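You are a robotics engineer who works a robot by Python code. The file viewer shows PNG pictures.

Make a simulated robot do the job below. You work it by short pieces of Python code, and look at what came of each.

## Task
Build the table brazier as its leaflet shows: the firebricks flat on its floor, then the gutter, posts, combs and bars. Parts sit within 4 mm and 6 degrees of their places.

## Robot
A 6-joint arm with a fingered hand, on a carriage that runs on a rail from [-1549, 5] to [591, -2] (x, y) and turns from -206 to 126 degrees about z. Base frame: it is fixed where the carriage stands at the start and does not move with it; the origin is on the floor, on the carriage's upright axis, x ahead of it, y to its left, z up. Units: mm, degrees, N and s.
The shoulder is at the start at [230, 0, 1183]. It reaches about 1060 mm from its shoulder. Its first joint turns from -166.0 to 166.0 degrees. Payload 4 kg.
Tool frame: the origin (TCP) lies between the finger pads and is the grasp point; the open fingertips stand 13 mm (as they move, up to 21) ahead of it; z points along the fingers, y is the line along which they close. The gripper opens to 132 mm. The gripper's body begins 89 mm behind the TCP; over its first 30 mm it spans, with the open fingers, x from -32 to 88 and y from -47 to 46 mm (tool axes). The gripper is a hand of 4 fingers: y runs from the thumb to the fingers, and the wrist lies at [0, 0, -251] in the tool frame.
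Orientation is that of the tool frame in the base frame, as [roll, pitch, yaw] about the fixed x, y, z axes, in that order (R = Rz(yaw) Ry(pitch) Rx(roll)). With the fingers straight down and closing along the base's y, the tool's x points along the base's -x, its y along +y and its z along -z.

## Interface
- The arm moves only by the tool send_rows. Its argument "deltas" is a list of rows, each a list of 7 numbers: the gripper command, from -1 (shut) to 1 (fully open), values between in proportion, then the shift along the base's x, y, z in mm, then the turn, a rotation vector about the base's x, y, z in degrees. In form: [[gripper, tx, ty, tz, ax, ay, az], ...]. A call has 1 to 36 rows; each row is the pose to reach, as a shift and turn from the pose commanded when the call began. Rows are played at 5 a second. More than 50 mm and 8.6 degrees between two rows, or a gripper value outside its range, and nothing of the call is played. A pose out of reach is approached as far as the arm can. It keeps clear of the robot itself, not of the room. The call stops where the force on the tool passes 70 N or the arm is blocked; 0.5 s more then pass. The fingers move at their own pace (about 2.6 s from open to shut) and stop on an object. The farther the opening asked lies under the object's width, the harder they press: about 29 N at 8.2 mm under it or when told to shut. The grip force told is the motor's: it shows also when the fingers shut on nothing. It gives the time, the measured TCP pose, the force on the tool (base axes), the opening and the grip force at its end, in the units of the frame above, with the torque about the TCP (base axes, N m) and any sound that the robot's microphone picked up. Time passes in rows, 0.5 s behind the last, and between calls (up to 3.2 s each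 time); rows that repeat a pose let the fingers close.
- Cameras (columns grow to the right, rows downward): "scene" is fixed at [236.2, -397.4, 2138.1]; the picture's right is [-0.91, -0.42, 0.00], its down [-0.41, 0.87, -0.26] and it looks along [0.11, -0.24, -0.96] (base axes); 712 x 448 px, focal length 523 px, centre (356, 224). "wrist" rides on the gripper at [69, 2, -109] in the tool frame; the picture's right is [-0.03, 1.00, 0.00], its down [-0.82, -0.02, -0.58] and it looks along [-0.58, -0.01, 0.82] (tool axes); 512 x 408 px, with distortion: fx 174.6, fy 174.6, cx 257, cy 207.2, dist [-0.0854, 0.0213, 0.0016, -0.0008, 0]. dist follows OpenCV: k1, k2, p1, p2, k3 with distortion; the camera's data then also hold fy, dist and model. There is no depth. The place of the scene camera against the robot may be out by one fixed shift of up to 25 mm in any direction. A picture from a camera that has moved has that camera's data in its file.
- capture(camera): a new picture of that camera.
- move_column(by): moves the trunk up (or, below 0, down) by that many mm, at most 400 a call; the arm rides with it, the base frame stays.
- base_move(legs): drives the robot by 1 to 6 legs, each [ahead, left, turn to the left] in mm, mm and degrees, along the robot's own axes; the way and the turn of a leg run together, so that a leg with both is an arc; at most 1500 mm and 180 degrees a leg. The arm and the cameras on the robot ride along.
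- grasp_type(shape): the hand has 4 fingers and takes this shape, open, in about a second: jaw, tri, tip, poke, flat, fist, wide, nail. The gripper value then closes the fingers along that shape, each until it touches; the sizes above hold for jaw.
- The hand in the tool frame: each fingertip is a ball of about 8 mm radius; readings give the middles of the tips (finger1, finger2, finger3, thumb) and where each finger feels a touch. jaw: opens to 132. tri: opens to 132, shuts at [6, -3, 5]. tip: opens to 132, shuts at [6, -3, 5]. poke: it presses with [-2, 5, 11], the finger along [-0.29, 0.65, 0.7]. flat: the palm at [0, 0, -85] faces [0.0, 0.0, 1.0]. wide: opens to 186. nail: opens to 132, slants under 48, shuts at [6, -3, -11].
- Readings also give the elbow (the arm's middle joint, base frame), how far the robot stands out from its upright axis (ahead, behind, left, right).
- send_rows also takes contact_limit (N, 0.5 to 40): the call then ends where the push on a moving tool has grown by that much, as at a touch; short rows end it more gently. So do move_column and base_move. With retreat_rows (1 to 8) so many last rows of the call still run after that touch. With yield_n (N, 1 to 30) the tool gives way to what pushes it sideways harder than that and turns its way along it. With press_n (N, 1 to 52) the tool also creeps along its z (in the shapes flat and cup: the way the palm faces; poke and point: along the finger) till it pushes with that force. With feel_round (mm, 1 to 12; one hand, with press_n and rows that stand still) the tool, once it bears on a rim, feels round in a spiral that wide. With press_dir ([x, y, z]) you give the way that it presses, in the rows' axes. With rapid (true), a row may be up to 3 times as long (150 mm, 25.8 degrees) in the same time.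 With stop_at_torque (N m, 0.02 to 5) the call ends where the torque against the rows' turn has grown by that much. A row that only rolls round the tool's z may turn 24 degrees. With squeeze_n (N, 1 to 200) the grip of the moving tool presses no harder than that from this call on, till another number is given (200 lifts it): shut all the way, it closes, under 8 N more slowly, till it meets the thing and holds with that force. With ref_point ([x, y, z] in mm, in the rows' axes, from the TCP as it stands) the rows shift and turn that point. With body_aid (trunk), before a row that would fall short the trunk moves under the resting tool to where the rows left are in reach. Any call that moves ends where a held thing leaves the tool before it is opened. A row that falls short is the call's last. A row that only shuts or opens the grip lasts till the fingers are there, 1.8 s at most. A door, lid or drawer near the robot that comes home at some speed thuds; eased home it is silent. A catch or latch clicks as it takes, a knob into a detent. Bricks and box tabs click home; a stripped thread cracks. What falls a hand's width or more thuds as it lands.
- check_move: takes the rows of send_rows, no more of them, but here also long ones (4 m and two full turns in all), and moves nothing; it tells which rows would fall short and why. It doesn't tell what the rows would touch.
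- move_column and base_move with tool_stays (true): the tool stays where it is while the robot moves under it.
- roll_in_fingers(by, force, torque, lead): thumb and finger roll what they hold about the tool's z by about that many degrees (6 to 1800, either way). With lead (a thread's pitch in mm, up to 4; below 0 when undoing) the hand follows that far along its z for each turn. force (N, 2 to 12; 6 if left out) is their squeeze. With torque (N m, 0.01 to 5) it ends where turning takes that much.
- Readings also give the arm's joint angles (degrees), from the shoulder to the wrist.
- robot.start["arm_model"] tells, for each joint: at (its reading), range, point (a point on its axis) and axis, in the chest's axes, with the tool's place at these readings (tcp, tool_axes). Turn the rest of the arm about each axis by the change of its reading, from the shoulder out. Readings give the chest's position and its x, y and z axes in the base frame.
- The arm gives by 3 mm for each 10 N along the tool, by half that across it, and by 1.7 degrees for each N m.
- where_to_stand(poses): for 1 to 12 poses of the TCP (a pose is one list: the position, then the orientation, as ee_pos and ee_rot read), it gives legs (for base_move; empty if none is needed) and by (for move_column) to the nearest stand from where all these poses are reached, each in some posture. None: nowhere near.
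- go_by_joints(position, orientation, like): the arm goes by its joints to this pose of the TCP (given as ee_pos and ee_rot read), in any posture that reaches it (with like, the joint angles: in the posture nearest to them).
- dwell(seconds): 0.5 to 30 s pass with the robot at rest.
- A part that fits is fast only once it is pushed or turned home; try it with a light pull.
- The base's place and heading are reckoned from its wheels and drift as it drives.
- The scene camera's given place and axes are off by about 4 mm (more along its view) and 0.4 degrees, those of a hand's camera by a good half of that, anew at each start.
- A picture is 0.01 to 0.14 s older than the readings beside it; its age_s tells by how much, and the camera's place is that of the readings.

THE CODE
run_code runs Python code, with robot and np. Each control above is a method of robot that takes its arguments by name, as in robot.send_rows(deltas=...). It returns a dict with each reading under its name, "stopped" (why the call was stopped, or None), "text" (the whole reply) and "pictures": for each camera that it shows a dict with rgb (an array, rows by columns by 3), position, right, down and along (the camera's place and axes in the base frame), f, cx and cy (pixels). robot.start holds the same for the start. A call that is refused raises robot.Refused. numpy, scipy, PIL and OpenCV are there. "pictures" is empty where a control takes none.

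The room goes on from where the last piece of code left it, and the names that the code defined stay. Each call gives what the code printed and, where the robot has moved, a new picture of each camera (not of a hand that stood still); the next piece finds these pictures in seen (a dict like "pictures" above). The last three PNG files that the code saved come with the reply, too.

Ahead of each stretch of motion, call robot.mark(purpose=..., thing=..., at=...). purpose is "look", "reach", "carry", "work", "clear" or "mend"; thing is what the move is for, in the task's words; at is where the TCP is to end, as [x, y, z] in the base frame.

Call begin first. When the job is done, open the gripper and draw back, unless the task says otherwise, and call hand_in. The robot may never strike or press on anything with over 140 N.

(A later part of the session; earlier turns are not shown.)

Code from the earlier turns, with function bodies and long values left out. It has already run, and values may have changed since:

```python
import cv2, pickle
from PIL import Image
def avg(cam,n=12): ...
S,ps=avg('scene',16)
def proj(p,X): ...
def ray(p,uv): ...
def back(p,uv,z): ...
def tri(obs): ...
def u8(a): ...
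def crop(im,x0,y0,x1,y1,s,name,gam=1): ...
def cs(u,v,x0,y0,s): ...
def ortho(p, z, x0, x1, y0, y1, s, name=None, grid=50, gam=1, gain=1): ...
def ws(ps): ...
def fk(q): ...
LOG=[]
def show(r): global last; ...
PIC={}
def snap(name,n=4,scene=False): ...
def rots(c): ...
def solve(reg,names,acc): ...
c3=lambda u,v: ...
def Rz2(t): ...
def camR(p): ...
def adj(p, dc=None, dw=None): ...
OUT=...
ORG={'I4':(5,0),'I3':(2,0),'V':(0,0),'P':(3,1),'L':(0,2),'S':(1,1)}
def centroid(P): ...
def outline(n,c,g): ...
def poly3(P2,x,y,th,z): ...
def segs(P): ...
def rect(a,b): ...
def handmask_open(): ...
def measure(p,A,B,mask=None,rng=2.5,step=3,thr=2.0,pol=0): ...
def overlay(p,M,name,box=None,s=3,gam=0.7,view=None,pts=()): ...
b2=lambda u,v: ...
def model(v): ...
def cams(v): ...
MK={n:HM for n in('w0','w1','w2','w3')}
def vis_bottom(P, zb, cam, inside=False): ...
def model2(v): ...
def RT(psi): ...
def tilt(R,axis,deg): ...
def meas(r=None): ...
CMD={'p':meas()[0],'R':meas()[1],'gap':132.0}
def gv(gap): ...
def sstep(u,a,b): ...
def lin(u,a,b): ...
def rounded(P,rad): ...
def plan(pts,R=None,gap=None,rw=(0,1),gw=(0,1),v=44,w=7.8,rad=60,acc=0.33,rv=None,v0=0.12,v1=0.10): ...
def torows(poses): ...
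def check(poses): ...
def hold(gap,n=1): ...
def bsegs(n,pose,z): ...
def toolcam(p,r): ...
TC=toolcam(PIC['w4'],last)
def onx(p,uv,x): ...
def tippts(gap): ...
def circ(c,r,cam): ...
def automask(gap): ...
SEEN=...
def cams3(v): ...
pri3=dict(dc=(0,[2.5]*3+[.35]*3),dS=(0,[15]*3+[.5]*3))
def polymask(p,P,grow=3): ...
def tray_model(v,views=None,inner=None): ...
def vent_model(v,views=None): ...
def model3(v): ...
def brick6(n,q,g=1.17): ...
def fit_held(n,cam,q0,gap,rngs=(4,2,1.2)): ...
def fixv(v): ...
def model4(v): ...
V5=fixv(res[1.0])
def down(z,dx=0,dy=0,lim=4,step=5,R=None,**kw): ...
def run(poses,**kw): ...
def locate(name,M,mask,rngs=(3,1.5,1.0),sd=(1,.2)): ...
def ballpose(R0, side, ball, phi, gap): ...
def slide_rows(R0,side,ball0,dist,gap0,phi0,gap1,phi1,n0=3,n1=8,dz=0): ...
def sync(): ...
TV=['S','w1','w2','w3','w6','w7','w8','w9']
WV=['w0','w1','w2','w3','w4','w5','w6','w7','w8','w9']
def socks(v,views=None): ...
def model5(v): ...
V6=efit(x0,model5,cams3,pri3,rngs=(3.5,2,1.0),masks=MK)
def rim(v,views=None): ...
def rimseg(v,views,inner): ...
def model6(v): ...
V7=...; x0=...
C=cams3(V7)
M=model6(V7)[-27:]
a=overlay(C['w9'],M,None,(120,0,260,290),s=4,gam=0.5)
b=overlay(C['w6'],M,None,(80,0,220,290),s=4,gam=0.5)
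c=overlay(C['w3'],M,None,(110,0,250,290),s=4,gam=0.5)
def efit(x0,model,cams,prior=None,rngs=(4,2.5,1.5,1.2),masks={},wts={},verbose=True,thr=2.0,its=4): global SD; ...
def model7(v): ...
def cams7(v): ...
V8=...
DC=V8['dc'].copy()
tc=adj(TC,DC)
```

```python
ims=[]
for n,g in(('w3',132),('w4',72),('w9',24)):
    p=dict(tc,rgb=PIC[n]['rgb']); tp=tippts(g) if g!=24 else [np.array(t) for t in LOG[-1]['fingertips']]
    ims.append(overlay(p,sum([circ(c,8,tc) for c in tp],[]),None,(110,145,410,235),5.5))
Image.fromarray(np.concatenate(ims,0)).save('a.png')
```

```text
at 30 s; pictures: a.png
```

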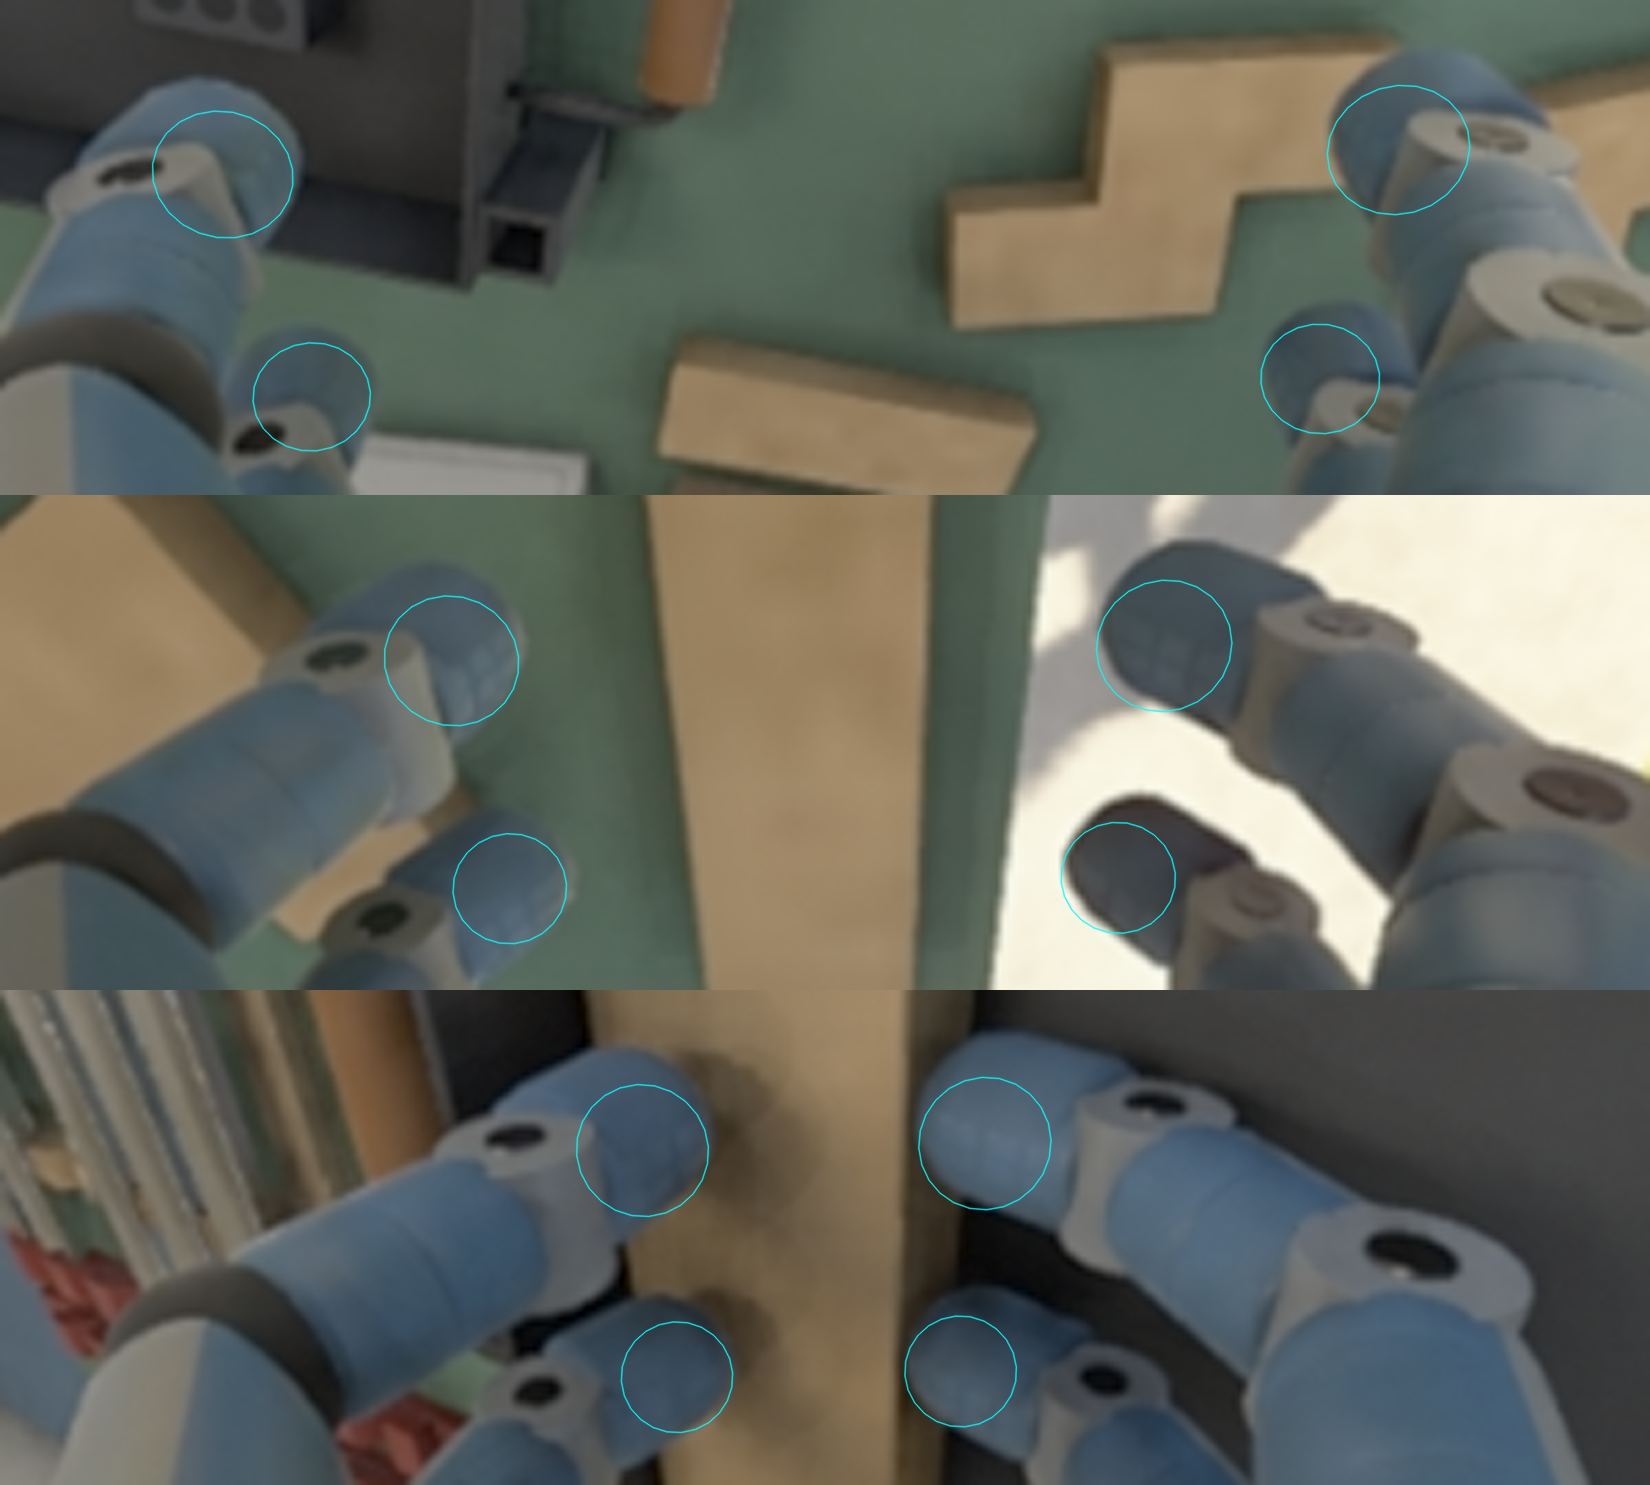

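```python
C=cams3(V8)
def box(x,y,th,a,b,z0,z1):
    T=poly3(rect(a,b),x,y,th,z1);B=poly3(rect(a,b),x,y,th,z0); return segs(T)+segs(B)+list(zip(T,B))
def cropgrid(p,x0,y0,x1,y1,s,gam=0.7,step=10):
    im=overlay(p,[],None,(x0,y0,x1,y1),s,gam)
    for u in range(int(np.ceil(x0/step))*step,x1,step):
        U=int((u-x0+0.5)*s); cv2.line(im,(U,0),(U,8),(255,255,0),1); cv2.putText(im,str(u),(U-12,22),0,0.4,(255,255,0),1)
    for v in range(int(np.ceil(y0/step))*step,y1,step):
        Vv=int((v-y0+0.5)*s); cv2.line(im,(0,Vv),(8,Vv),(255,255,0),1); cv2.putText(im,str(v),(10,Vv+4),0,0.4,(255,255,0),1)
    return im
crop(PIC['w3']['rgb'],215,200,335,300,12,'a.png',0.7)
crop(S['rgb'],260,68,360,165,12,'b.png',0.7)
crop(PIC['w6']['rgb'],412,230,512,350,10,'c.png',0.7)
```

```text
at 30 s; pictures: a.png, b.png, c.png
```

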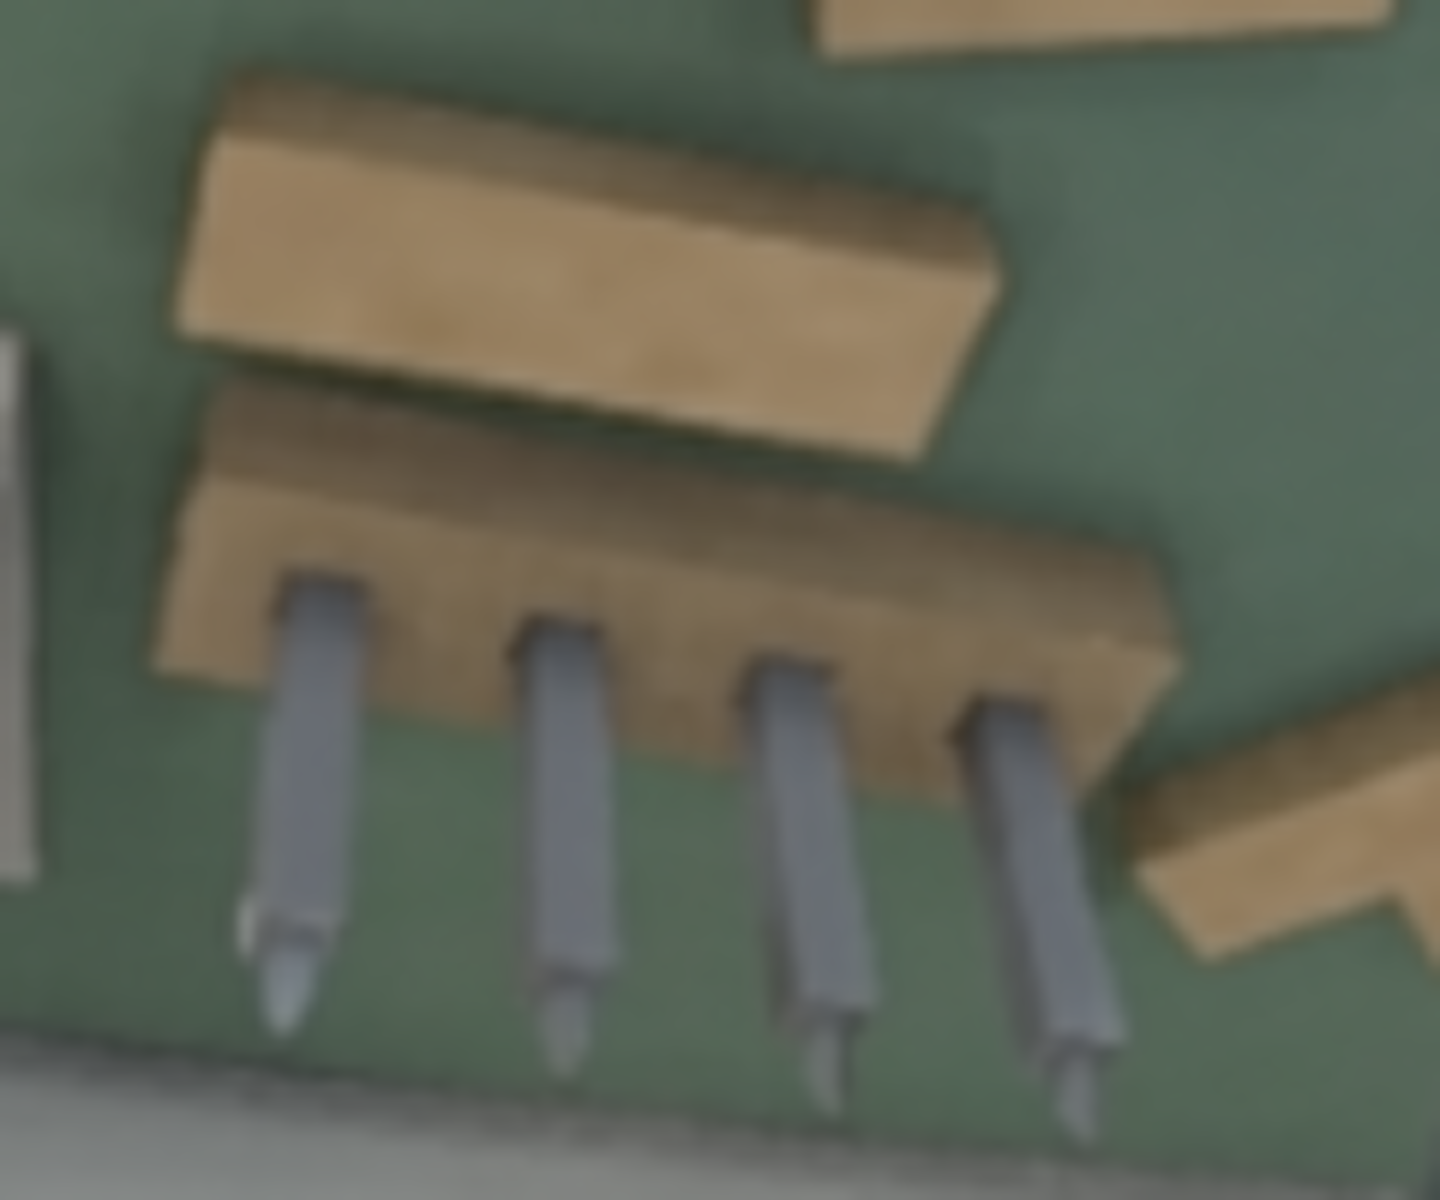

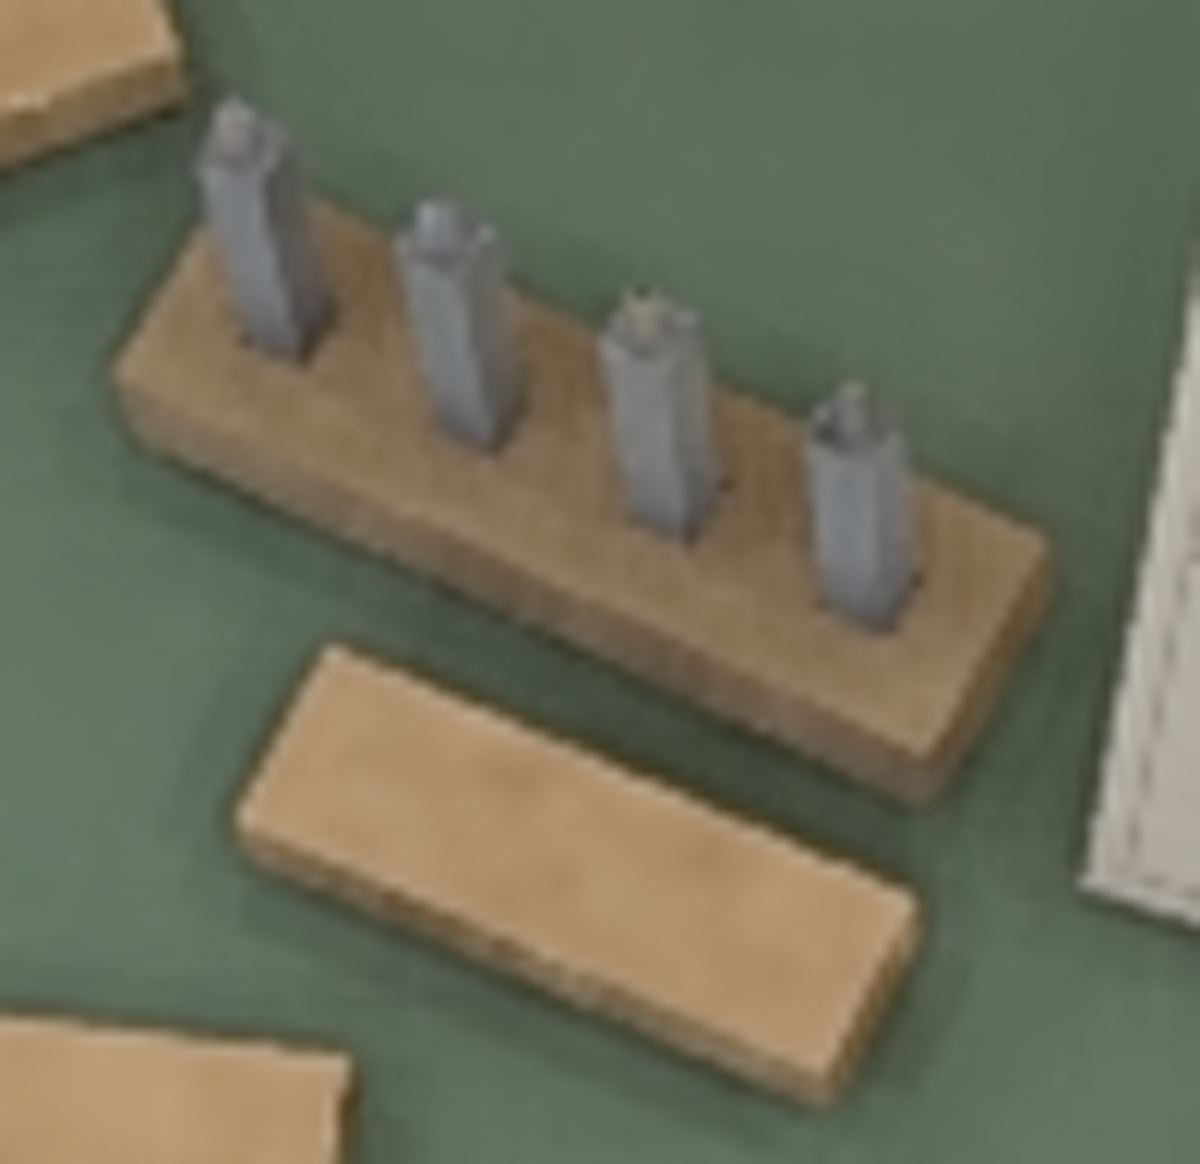

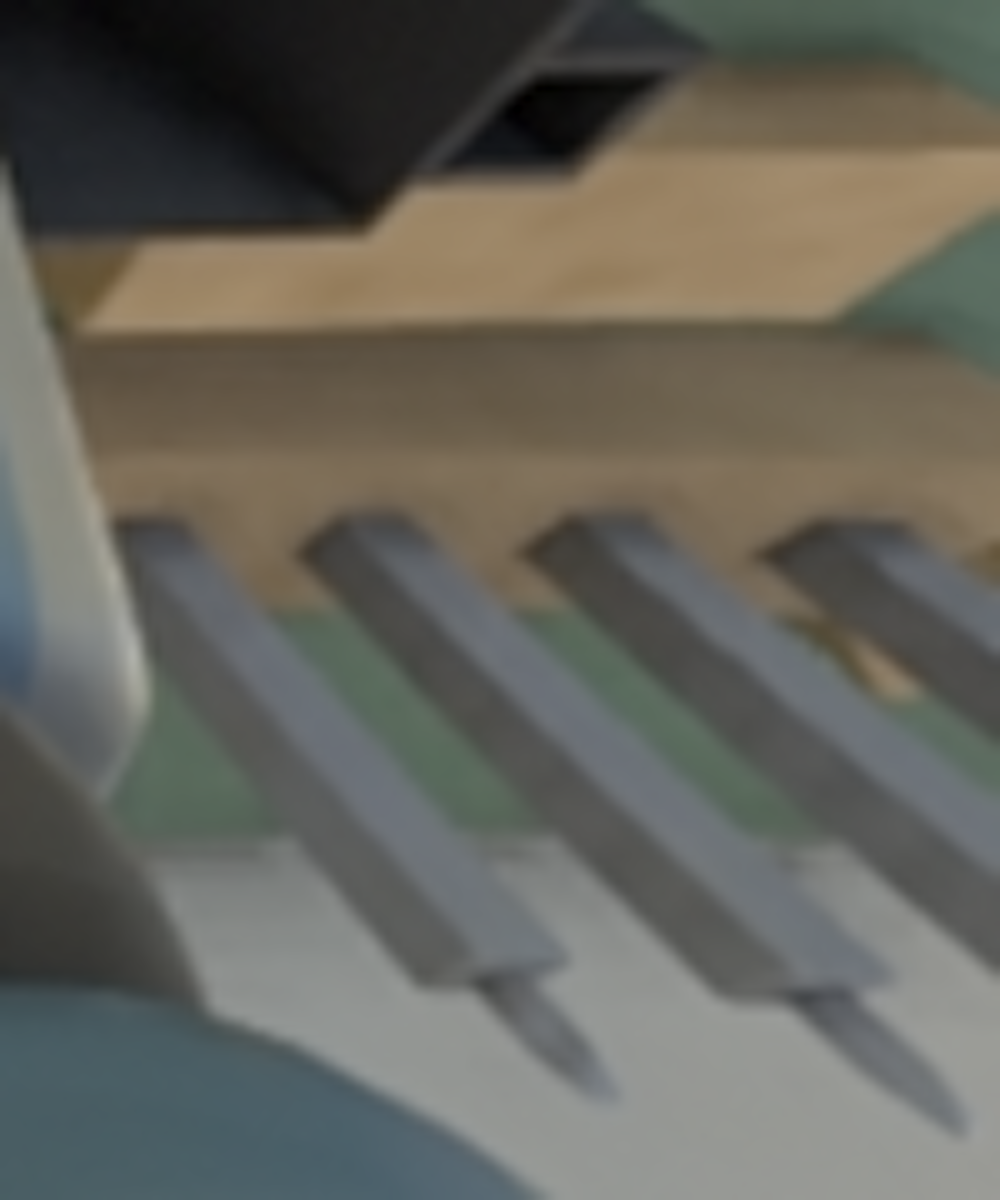

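```python
A=lambda u,v: cs(u,v,215,200,12); B=lambda u,v: cs(u,v,260,68,12); Cc=lambda u,v: cs(u,v,412,230,10)
for nm,o in dict(rackFR=[('w3',A(200,470)),('S',B(928,757))],rackFL=[('w3',A(1182,657)),('S',B(112,378))],rackBR=[('w3',A(152,672)),('S',B(1048,538))],
  botFR=[('w3',A(225,368)),('S',B(928,808))],
  tip1=[('w3',A(281,1035)),('S',B(852,385)),('w6',Cc(618,1102))],tip2=[('w3',A(565,1075)),('S',B(645,292)),('w6',Cc(968,1137))],
  sh1=[('w3',A(290,950)),('S',B(853,430)),('w6',Cc(492,975))],sh2=[('w3',A(568,985)),('S',B(650,338)),('w6',Cc(812,990))]).items():
    print(nm,tri([(C[n],uv) for n,uv in o]))
print(back(C['w3'],A(225,368),820.5),back(C['w3'],A(1150,545),820.5),back(C['S'],B(928,808),820.5),back(C['S'],B(130,440),820.5))
```

```text
rackFR (array([ 545.09, -925.95,  847.96]), [array([0.1, 0.1]), array([0.1, 0.1])])
rackFL (array([ 754.66, -932.44,  849.43]), [array([-0.,  0.]), array([-0.,  0.])])
rackBR (array([ 543.39, -985.24,  850.63]), [array([-0.1, -0. ]), array([-0., -0.])])
botFR (array([ 546.75, -926.87,  817.62]), [array([0.1, 0.1]), array([0.1, 0.1])])
tip1 (array([ 574.91, -956.88,  943.46]), [array([ 0.2, -0.3]), array([-0.3,  0.2]), array([-0.5,  0.9])])
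tip2 (array([ 624.42, -958.65,  943.54]), [array([-0.1, -0.2]), array([-0.3,  0. ]), array([-0.2,  0.3])])
sh1 (array([ 574.46, -956.4 ,  927.03]), [array([-0. , -0.6]), array([ 0. , -0.2]), array([0.5, 0.6])])
sh2 (array([ 624.39, -957.48,  926.7 ]), [array([-0.4, -0.3]), array([-0.3, -0.2]), array([0.1, 0.3])])
[ 546.36 -923.92  820.5 ] [ 753.56 -929.72  820.5 ] [ 546.41 -925.86  820.5 ] [ 754.95 -931.98  820.5 ]
at 30 s; pictures: none, as the robot has not moved
```

```python
for nm,pts in (('132',[(1085,660),(470,674),(1145,510),(400,528),(1200,601)]),('72',[(1017,656),(540,666),(1060,503),(513,523),(1190,598)]),('44',[(965,650),(588,658),(1000,498),(573,520),(1138,586)]),('24',[(932,648),(622,653),(958,496),(611,515),(1100,579)])):
    print(nm,'far',[onx(tc,c3(*q),-18+8.5)[1:] for q in pts[:2]],'near',[onx(tc,c3(*q),18+8.5)[1:] for q in pts[2:4]],'pip',onx(tc,c3(*pts[4]),18+10)[1:])
def sideview(n,x,name=None):
    ys=np.arange(-85,85,0.2); zs=np.arange(-70,25,0.2); Y,Z=np.meshgrid(ys,zs)
    uv=proj(tc,np.stack([np.full_like(Y,x),Y,Z],-1)).astype(np.float32)
    im=u8(255*(np.clip(cv2.remap(PIC[n]['rgb'].astype(np.float32),uv[...,0],uv[...,1],cv2.INTER_CUBIC),0,255)/255)**0.7).copy()
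    for y in range(-80,81,10): cv2.line(im,(int((y+85)*5),0),(int((y+85)*5),475),(255,255,0),1); cv2.putText(im,str(y),(int((y+85)*5)+2,470),0,0.35,(255,0,0),1)
    for z in range(-70,25,10): cv2.line(im,(0,int((z+70)*5)),(850,int((z+70)*5)),(255,255,0),1); cv2.putText(im,str(z),(2,int((z+70)*5)+10),0,0.35,(255,0,0),1)
    return im
Image.fromarray(np.concatenate([np.concatenate([sideview(n,x) for x in(18,26.5)],1) for n in('w4','w5')],0)).save('a.png')
```

```text
132 far [array([ 72.28, -13.18]), array([-70.1 , -14.35])] near [array([ 74.31, -10.65]), array([-72.95, -11.81])] pip [ 60.92 -45.32]
72 far [array([ 56.79, -11.2 ]), array([-54.11, -11.79])] near [array([58.38, -7.25]), array([-49.43, -11.68])] pip [ 59.95 -44.53]
44 far [array([45.26, -8.6 ]), array([-43.38,  -9.1 ])] near [array([47.  , -4.62]), array([-37.53, -11.31])] pip [ 54.07 -41.2 ]
24 far [array([37.66, -7.61]), array([-35.62,  -7.41])] near [array([38.68, -3.46]), array([-30.51,  -9.54])] pip [ 49.33 -39.14]
at 30 s; pictures: a.png
```

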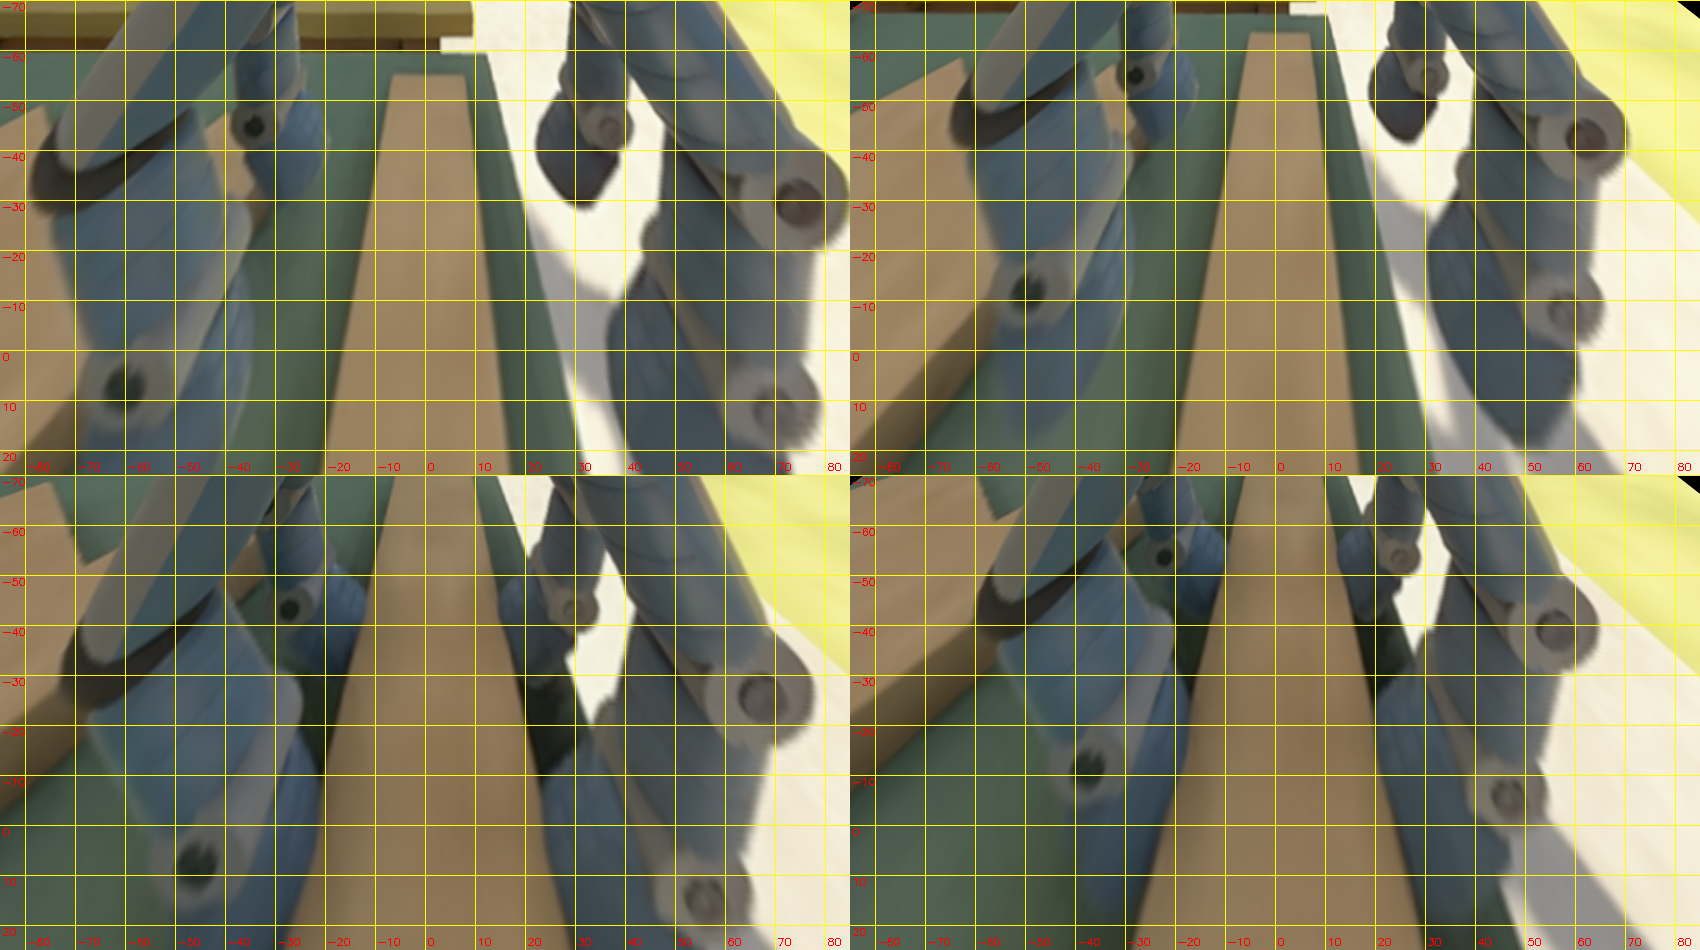

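```python
OFF=np.array([0.3,0.1,-0.3])
robot.mark(purpose='work',thing='long firebrick',at=[207.5,-690,884])
run([(CMD['p']+[-1.7,0,0],CMD['R'],24)])
robot.mark(purpose='reach',thing='short firebrick',at=[609,-871,838])
R3=tilt(RT(0),[1,0,0],-5)
print(R3.apply([0,0,-100]))
pl=plan([CMD['p']+[22,0,45],[300,-720,975],[590,-850,975],[608.8,-869.5,925],[608.8,-870.5,882]],R3,54,rw=(0.05,0.8),gw=(0.15,0.8),rad=[30,80,70,25])
if 'every row' in check(pl):
    run(pl); snap('w10',6,True)
    M=bsegs('I3',V8['I3'],V8['zb'])+box(649.1,-959.2,-1.7,105,30,820.5,849.7)
    _=overlay(adj(PIC['w10'],DC),M,'a.png',s=3)
```

```text
time: 30.4 | ee_pos: [209.4, -690.0, 883.5] | ee_rot: [-150.3, 0.4, 90.1] | wrist_force: [2.7, -0.3, -0.5] | wrist_torque: [0.02, -0.03, 0.01] | finger_gap: 25.3 | grip_force: 0.2 | touch: [[18.0, 15.4, 8.3], [-17.6, 15.2, 8.8], -, -] | joint angles: [46.1, 33.5, 0.0, 118.2, -66.8, 27.2, -60.7] | joints allow a turn about the tool's z of: [230.0, -110.0] | robot x, y, heading: [507.0, -0.1, -75.0]
   cmd [ 207.48 -690.    883.83] off [ 1.92  0.   -0.33] tips [[18.0, 21.8, 4.8], [-17.9, 21.3, 5.9], [-17.8, -19.6, 5.6], [18.1, -20.0, 4.6]]
[ 0.    8.72 99.62]
19 rows: every row is in reach
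fingertips at the last pose, as now bent (base frame): [[627.0, -892.0, 879.0], [591.0, -892.0, 879.0], [591.0, -851.0, 874.0], [627.0, -851.0, 875.0]]
time: 34.7 | ee_pos: [608.2, -871.7, 883.1] | ee_rot: [175.0, 0.1, 0.1] | wrist_force: [-0.1, 0.3, -0.4] | wrist_torque: [0.01, 0.02, -0.02] | finger_gap: 53.6 | grip_force: 0.1 | joint angles: [12.2, 38.6, 0.0, 100.3, -0.6, 36.1, 3.1] | joints allow a turn about the tool's z of: [170.0, -170.0] | robot x, y, heading: [507.0, -0.1, -75.0]
   cmd [ 608.8 -870.5  882. ] off [-0.6 -1.2  1.1] tips [[17.3, 34.8, 5.3], [-18.8, 35.6, 4.3], [-17.9, -33.7, 4.7], [18.6, -35.2, 4.8]]
at 35 s; pictures: scene, wrist, a.png
```

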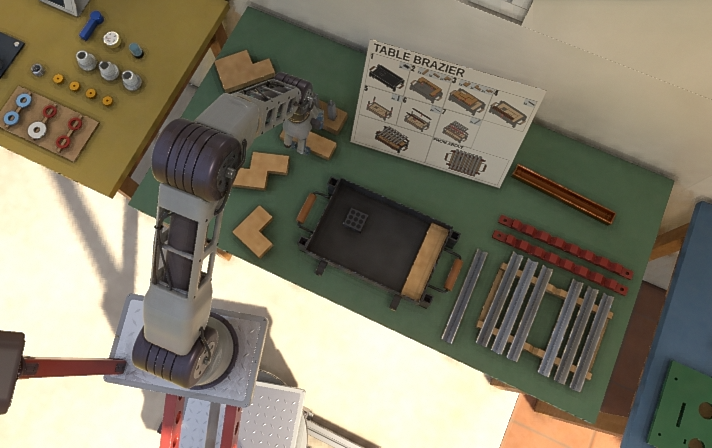

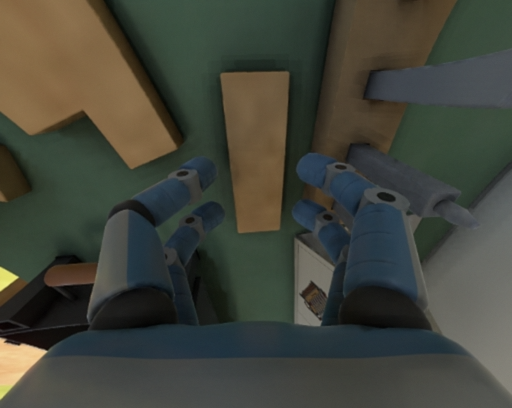

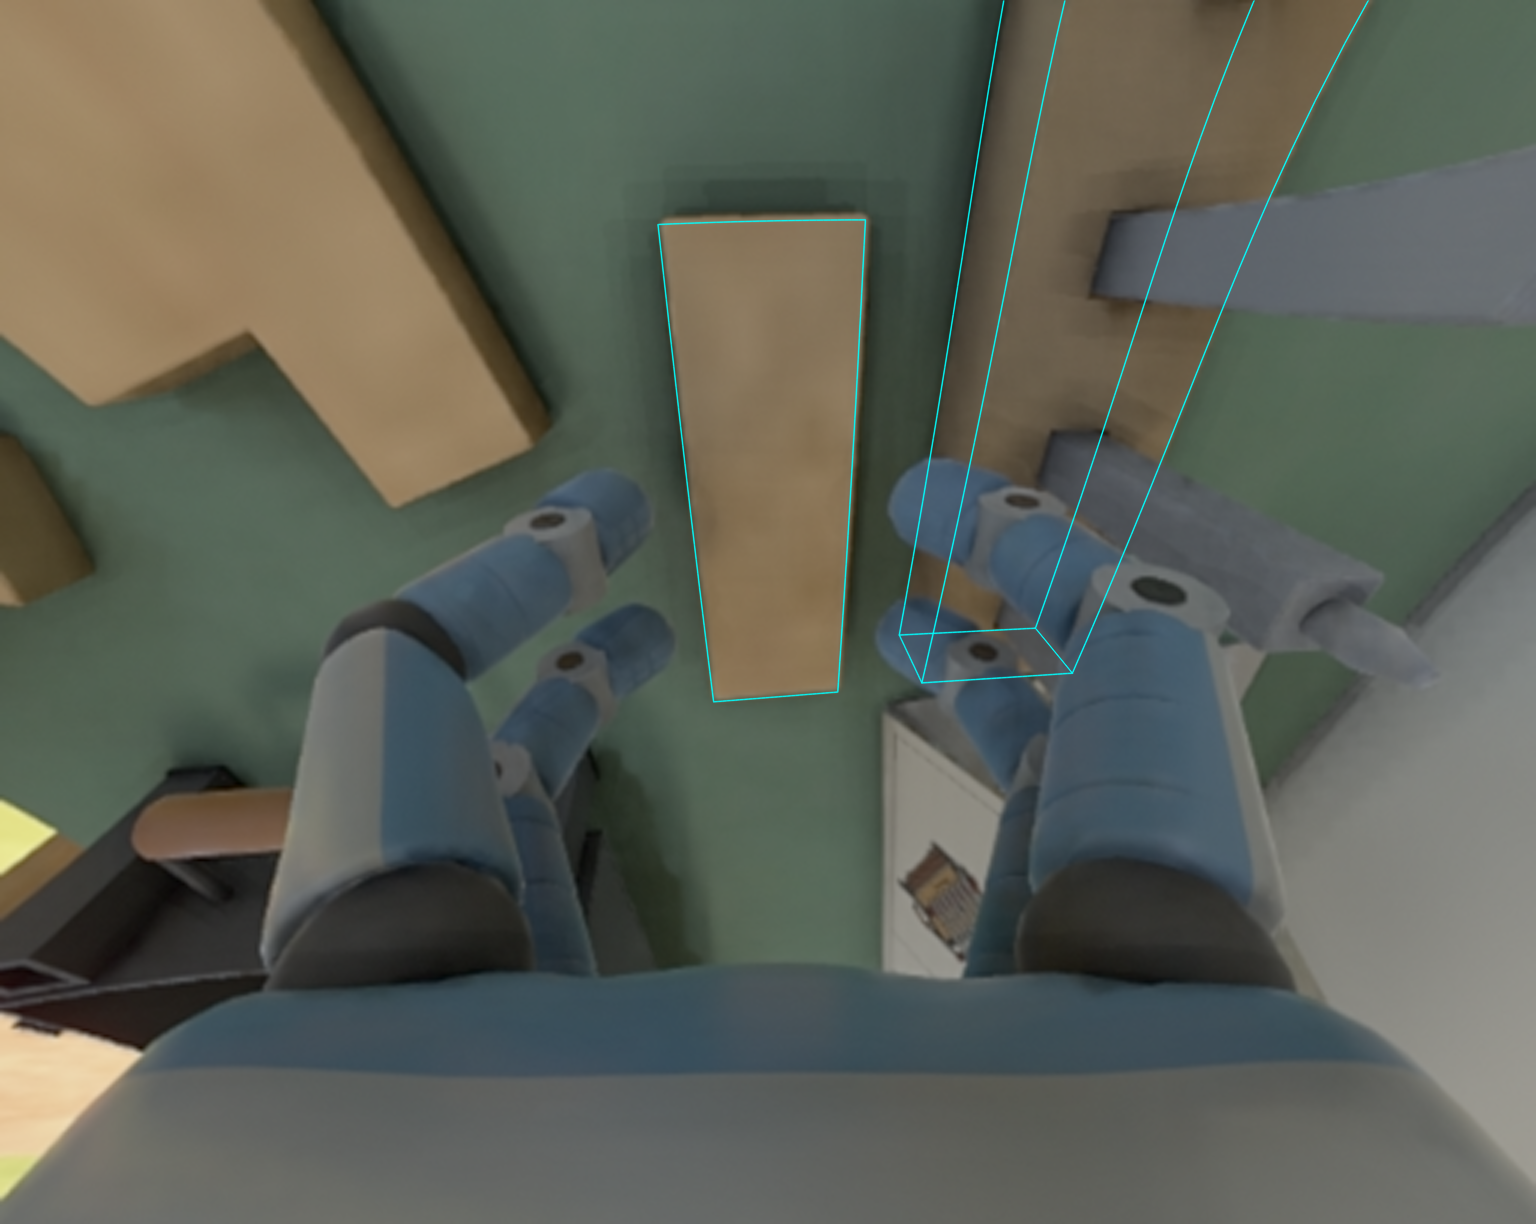

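```python
def addview(n,gap,extra=None):
    WV.append(n); MK[n]=automask(gap) if extra is None else automask(gap)|extra; pri3['d'+n]=(0,[.6,.6,.6,.12,.12,.12])
addview('w10',54); SEEN['I3'].append('w10'); SEEN['S'].append('w10')
V9=efit(dict(V8,dw10=np.zeros(6)),model7,cams7,dict(pri3,t=(3,.05)),rngs=(2.5,1.2,1.0),masks=MK,verbose=False)
print({k:np.round(V9[k],2).tolist() for k in('T','zr','zb','zi','dc','dw10','I3','S','V')})
DC=V9['dc'].copy(); tc=adj(TC,DC); print(tc['position'])
def scene_now(n=8): return adj(avg('scene',n)[0],None,V9['dS'])
def fit_flat(n,cam,q0,z,mask=None,rngs=(3,1.5,1.0)):
    return efit(dict(q=np.array(q0,float)),lambda v:bsegs(n,v['q'],z),lambda v:{'c':cam},dict(q=(q0,[6,6,4])),rngs=rngs,masks={'c':mask})['q']
def target(n,T=None):
    T=V9['T'] if T is None else T
    c=centroid(OUT[n])+ORG[n]; return np.r_[T[:2]+Rz2(T[2])@np.array([(3-c[0])*50,(c[1]-2)*50]),T[2]]
SN=scene_now(); q=fit_flat('I4',SN,[193.5,-690,0],875)
for n in OUT: print(n,target(n))
c10=cams3(V9)['w10']
vr=efit(dict(r=[649.1,-959.2,-1.7],z=849.7),lambda v:[s for s in segs(poly3(rect(105,30),*v['r'],v['z']))]+[segs(poly3(rect(105,30),*v['r'],820.5))[2]],lambda v:{'c':c10,'S':cams3(V9)['S']},dict(r=([649.1,-959.2,-1.7],[2,2,1]),z=(849.7,1)),rngs=(2,1.2),masks={'c':automask(54)})
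```

```text
{'T': [318.28, -690.16, -0.16], 'zr': 899.15, 'zb': 840.56, 'zi': 875.06, 'dc': [0.07, -0.29, 5.35, -0.18, -0.08, -0.0], 'dw10': [-0.1, 0.13, 0.06, 0.08, 0.02, -0.03], 'I3': [609.46, -873.68, -0.08], 'S': [689.36, -740.4, 17.58], 'V': [621.14, -587.38, 71.95]}
[  66.92    1.9  -104.02]
{'c': (63, 0.11)}
  q [192.62, -690.26, 0.21] +- [0.2, 0.6, 0.2]
I4 [ 193.28 -689.8    -0.16]
I3 [ 293.07 -765.09   -0.16]
V [ 426.45 -748.8    -0.16]
P [ 263.38 -655.     -0.16]
L [ 405.96 -627.91   -0.16]
S [ 343.28 -690.23   -0.16]
{'c': (53, 0.1), 'S': (82, 0.1)}
  r [649.62, -959.62, -2.02] +- [0.5, 0.1, 0.1]
  z 849.42 +- 0.2
at 35 s; pictures: none, as the robot has not moved
```

```python
r=down(837.6,dx=0.9,dy=-0.3,lim=5)
if not r['stopped']:
    r=run(hold(36,2)); snap('w11',4)
    c=adj(PIC['w11'],DC); q=fit_held('I3',c,[609.5,-872,840.6,0,0,0],44)
    _=overlay(c,segs(brick6('I3',q)),'a.png',s=2)
```

```text
time: 36.8 | ee_pos: [609.4, -870.5, 837.5] | ee_rot: [175.0, 0.1, 0.1] | wrist_force: [-0.3, -0.2, 0.0] | wrist_torque: [0.02, -0.01, 0.02] | finger_gap: 54.3 | grip_force: 0.0 | joint angles: [12.1, 42.9, 0.0, 100.7, -0.7, 31.5, 3.4] | joints allow a turn about the tool's z of: [170.0, -170.0] | robot x, y, heading: [507.0, -0.1, -75.0]
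   cmd [ 609.7 -870.8  837.6] off [-0.3  0.3 -0.1] tips [[17.3, 34.8, 5.3], [-18.8, 35.6, 4.3], [-17.9, -33.7, 4.7], [18.6, -35.2, 4.8]]
time: 38.3 | ee_pos: [609.5, -870.6, 837.1] | ee_rot: [175.0, 0.1, 0.1] | wrist_force: [-0.7, 0.1, -0.5] | mean force: [0.05, -0.15, 0.01] | wrist_torque: [0.02, -0.02, -0.01] | finger_gap: 42.3 | grip_force: 24.0 | touch: [[17.5, 25.9, 4.0], [-18.2, 26.2, 4.5], [-17.6, -21.2, 4.8], [18.1, -22.0, 5.0]] | joint angles: [12.1, 42.9, 0.0, 100.7, -0.7, 31.4, 3.3] | joints allow a turn about the tool's z of: [170.0, -170.0] | robot x, y, heading: [507.0, -0.1, -75.0]
   cmd [ 609.7 -870.8  837.6] off [-0.2  0.2 -0.5] tips [[17.7, 31.2, 5.2], [-18.3, 30.0, 5.3], [-17.8, -27.0, 5.5], [18.9, -26.9, 4.4]]
{'c': (103, 0.11)}
  q [610.84, -871.98, 841.26, -0.13, -0.03, 0.07] +- [0.1, 0.1, 0.2, 0.7, 0.2, 0.1]
at 38 s; pictures: scene, wrist, a.png
```

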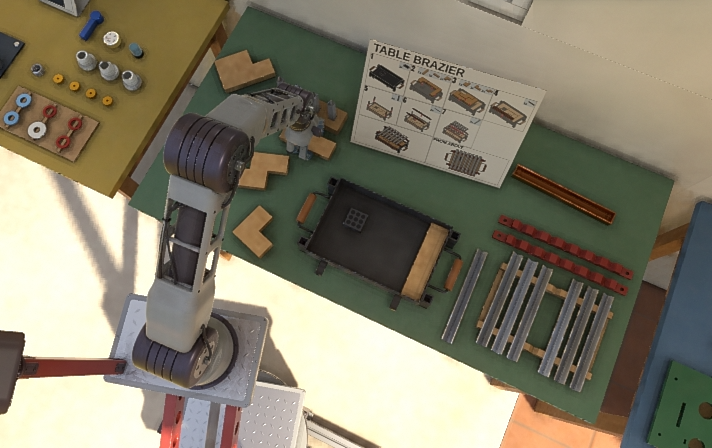

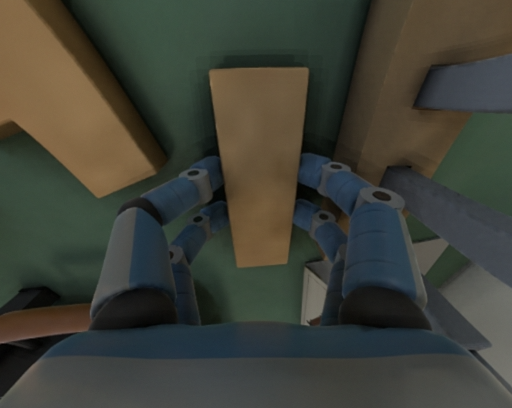

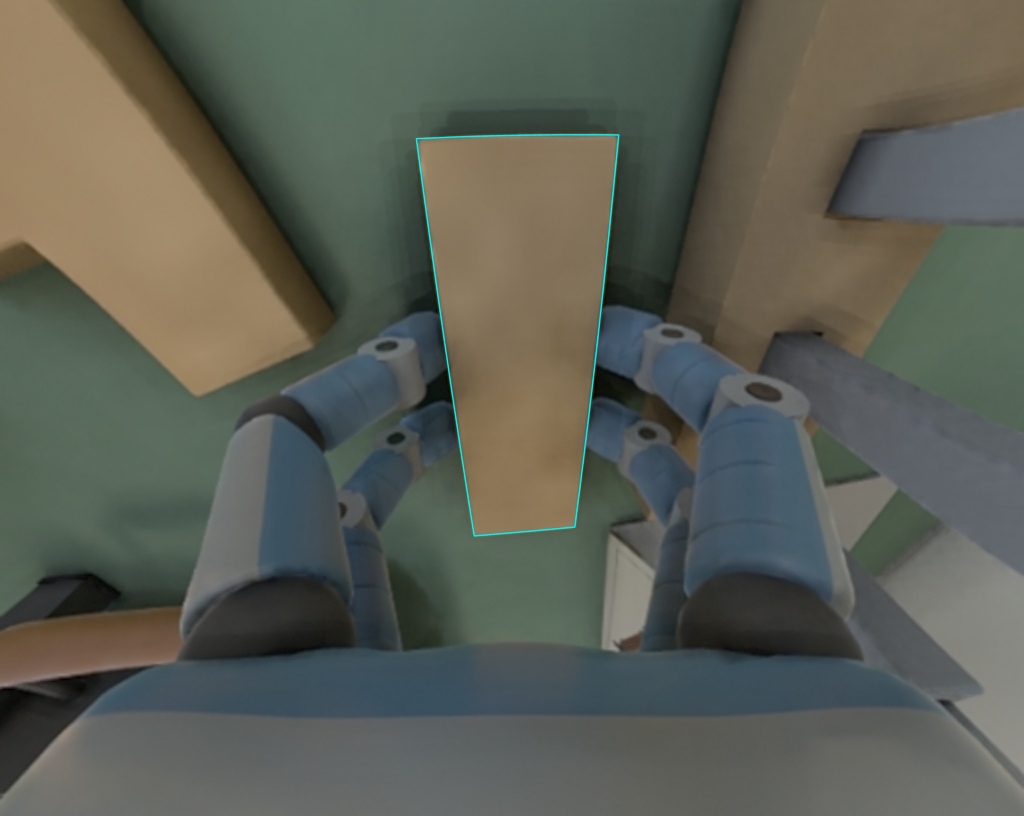

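```python
robot.mark(purpose='carry',thing='short firebrick',at=[292,-726,872])
pl=plan([[609.7,-866,900],[590,-845,950],[292,-726,950],[292,-726,906]],rad=[25,45,45])
if 'every row' in check(pl):
    run(pl); snap('w12',6,True)
    c=adj(PIC['w12'],DC); P=meas()[0]
    TM=rimseg(V9,None,None)+socks(V9)+vent_model(dict(V9,vent=np.array([75,-25,V9['vh']])))
    PL={'I4':np.array([192.6,-690.4,0.15])}
    def placed(): return sum([bsegs(n,q,875.1) for n,q in PL.items()],[])
    c=locate('w12',TM+placed(),automask(44)|polymask(c,brick6('I3',np.r_[P+[1.3,-1.4,4.2],0,0,0]),4),rngs=(2.5,1.5,1))
    q=fit_held('I3',c,np.r_[P+[1.3,-1.4,4.2],0,0,0],44)
    _=overlay(c,TM+placed()+segs(brick6('I3',q)),'a.png',(0,0,512,330),s=3,gam=0.55)
```

```text
14 rows: every row is in reach
fingertips at the last pose, as now bent (base frame): [[310.0, -757.0, 904.0], [274.0, -756.0, 904.0], [274.0, -699.0, 899.0], [311.0, -699.0, 900.0]]
time: 41.5 | ee_pos: [290.6, -726.0, 905.6] | ee_rot: [175.0, 0.1, 0.1] | wrist_force: [-0.9, 0.5, -4.0] | wrist_torque: [0.01, 0.0, -0.01] | finger_gap: 42.3 | grip_force: 23.2 | touch: [[17.8, 26.0, 3.7], [-18.0, 26.5, 4.5], [-17.9, -21.8, 4.4], [17.8, -22.5, 5.7]] | joint angles: [49.1, 30.8, 0.0, 111.0, 4.9, 34.1, -38.3] | joints allow a turn about the tool's z of: [210.0, -130.0] | robot x, y, heading: [507.0, -0.1, -75.0]
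   cmd [ 292. -726.  906.] off [-1.4  0.  -0.4] tips [[17.7, 31.2, 5.2], [-18.3, 30.0, 5.3], [-17.8, -27.0, 5.5], [18.9, -26.9, 4.4]]
{'c': (164, 0.23)}
  d [-0.44, 0.72, -1.01, 0.03, 0.12, -0.05] +- [0.3, 0.2, 0.1, 0.1, 0.1, 0.1]
{'c': (103, 0.11)}
  q [291.31, -726.22, 909.45, -0.07, 0.31, -0.07] +- [0.1, 0.1, 0.2, 0.7, 0.2, 0.1]
at 42 s; pictures: scene, wrist, a.png
```

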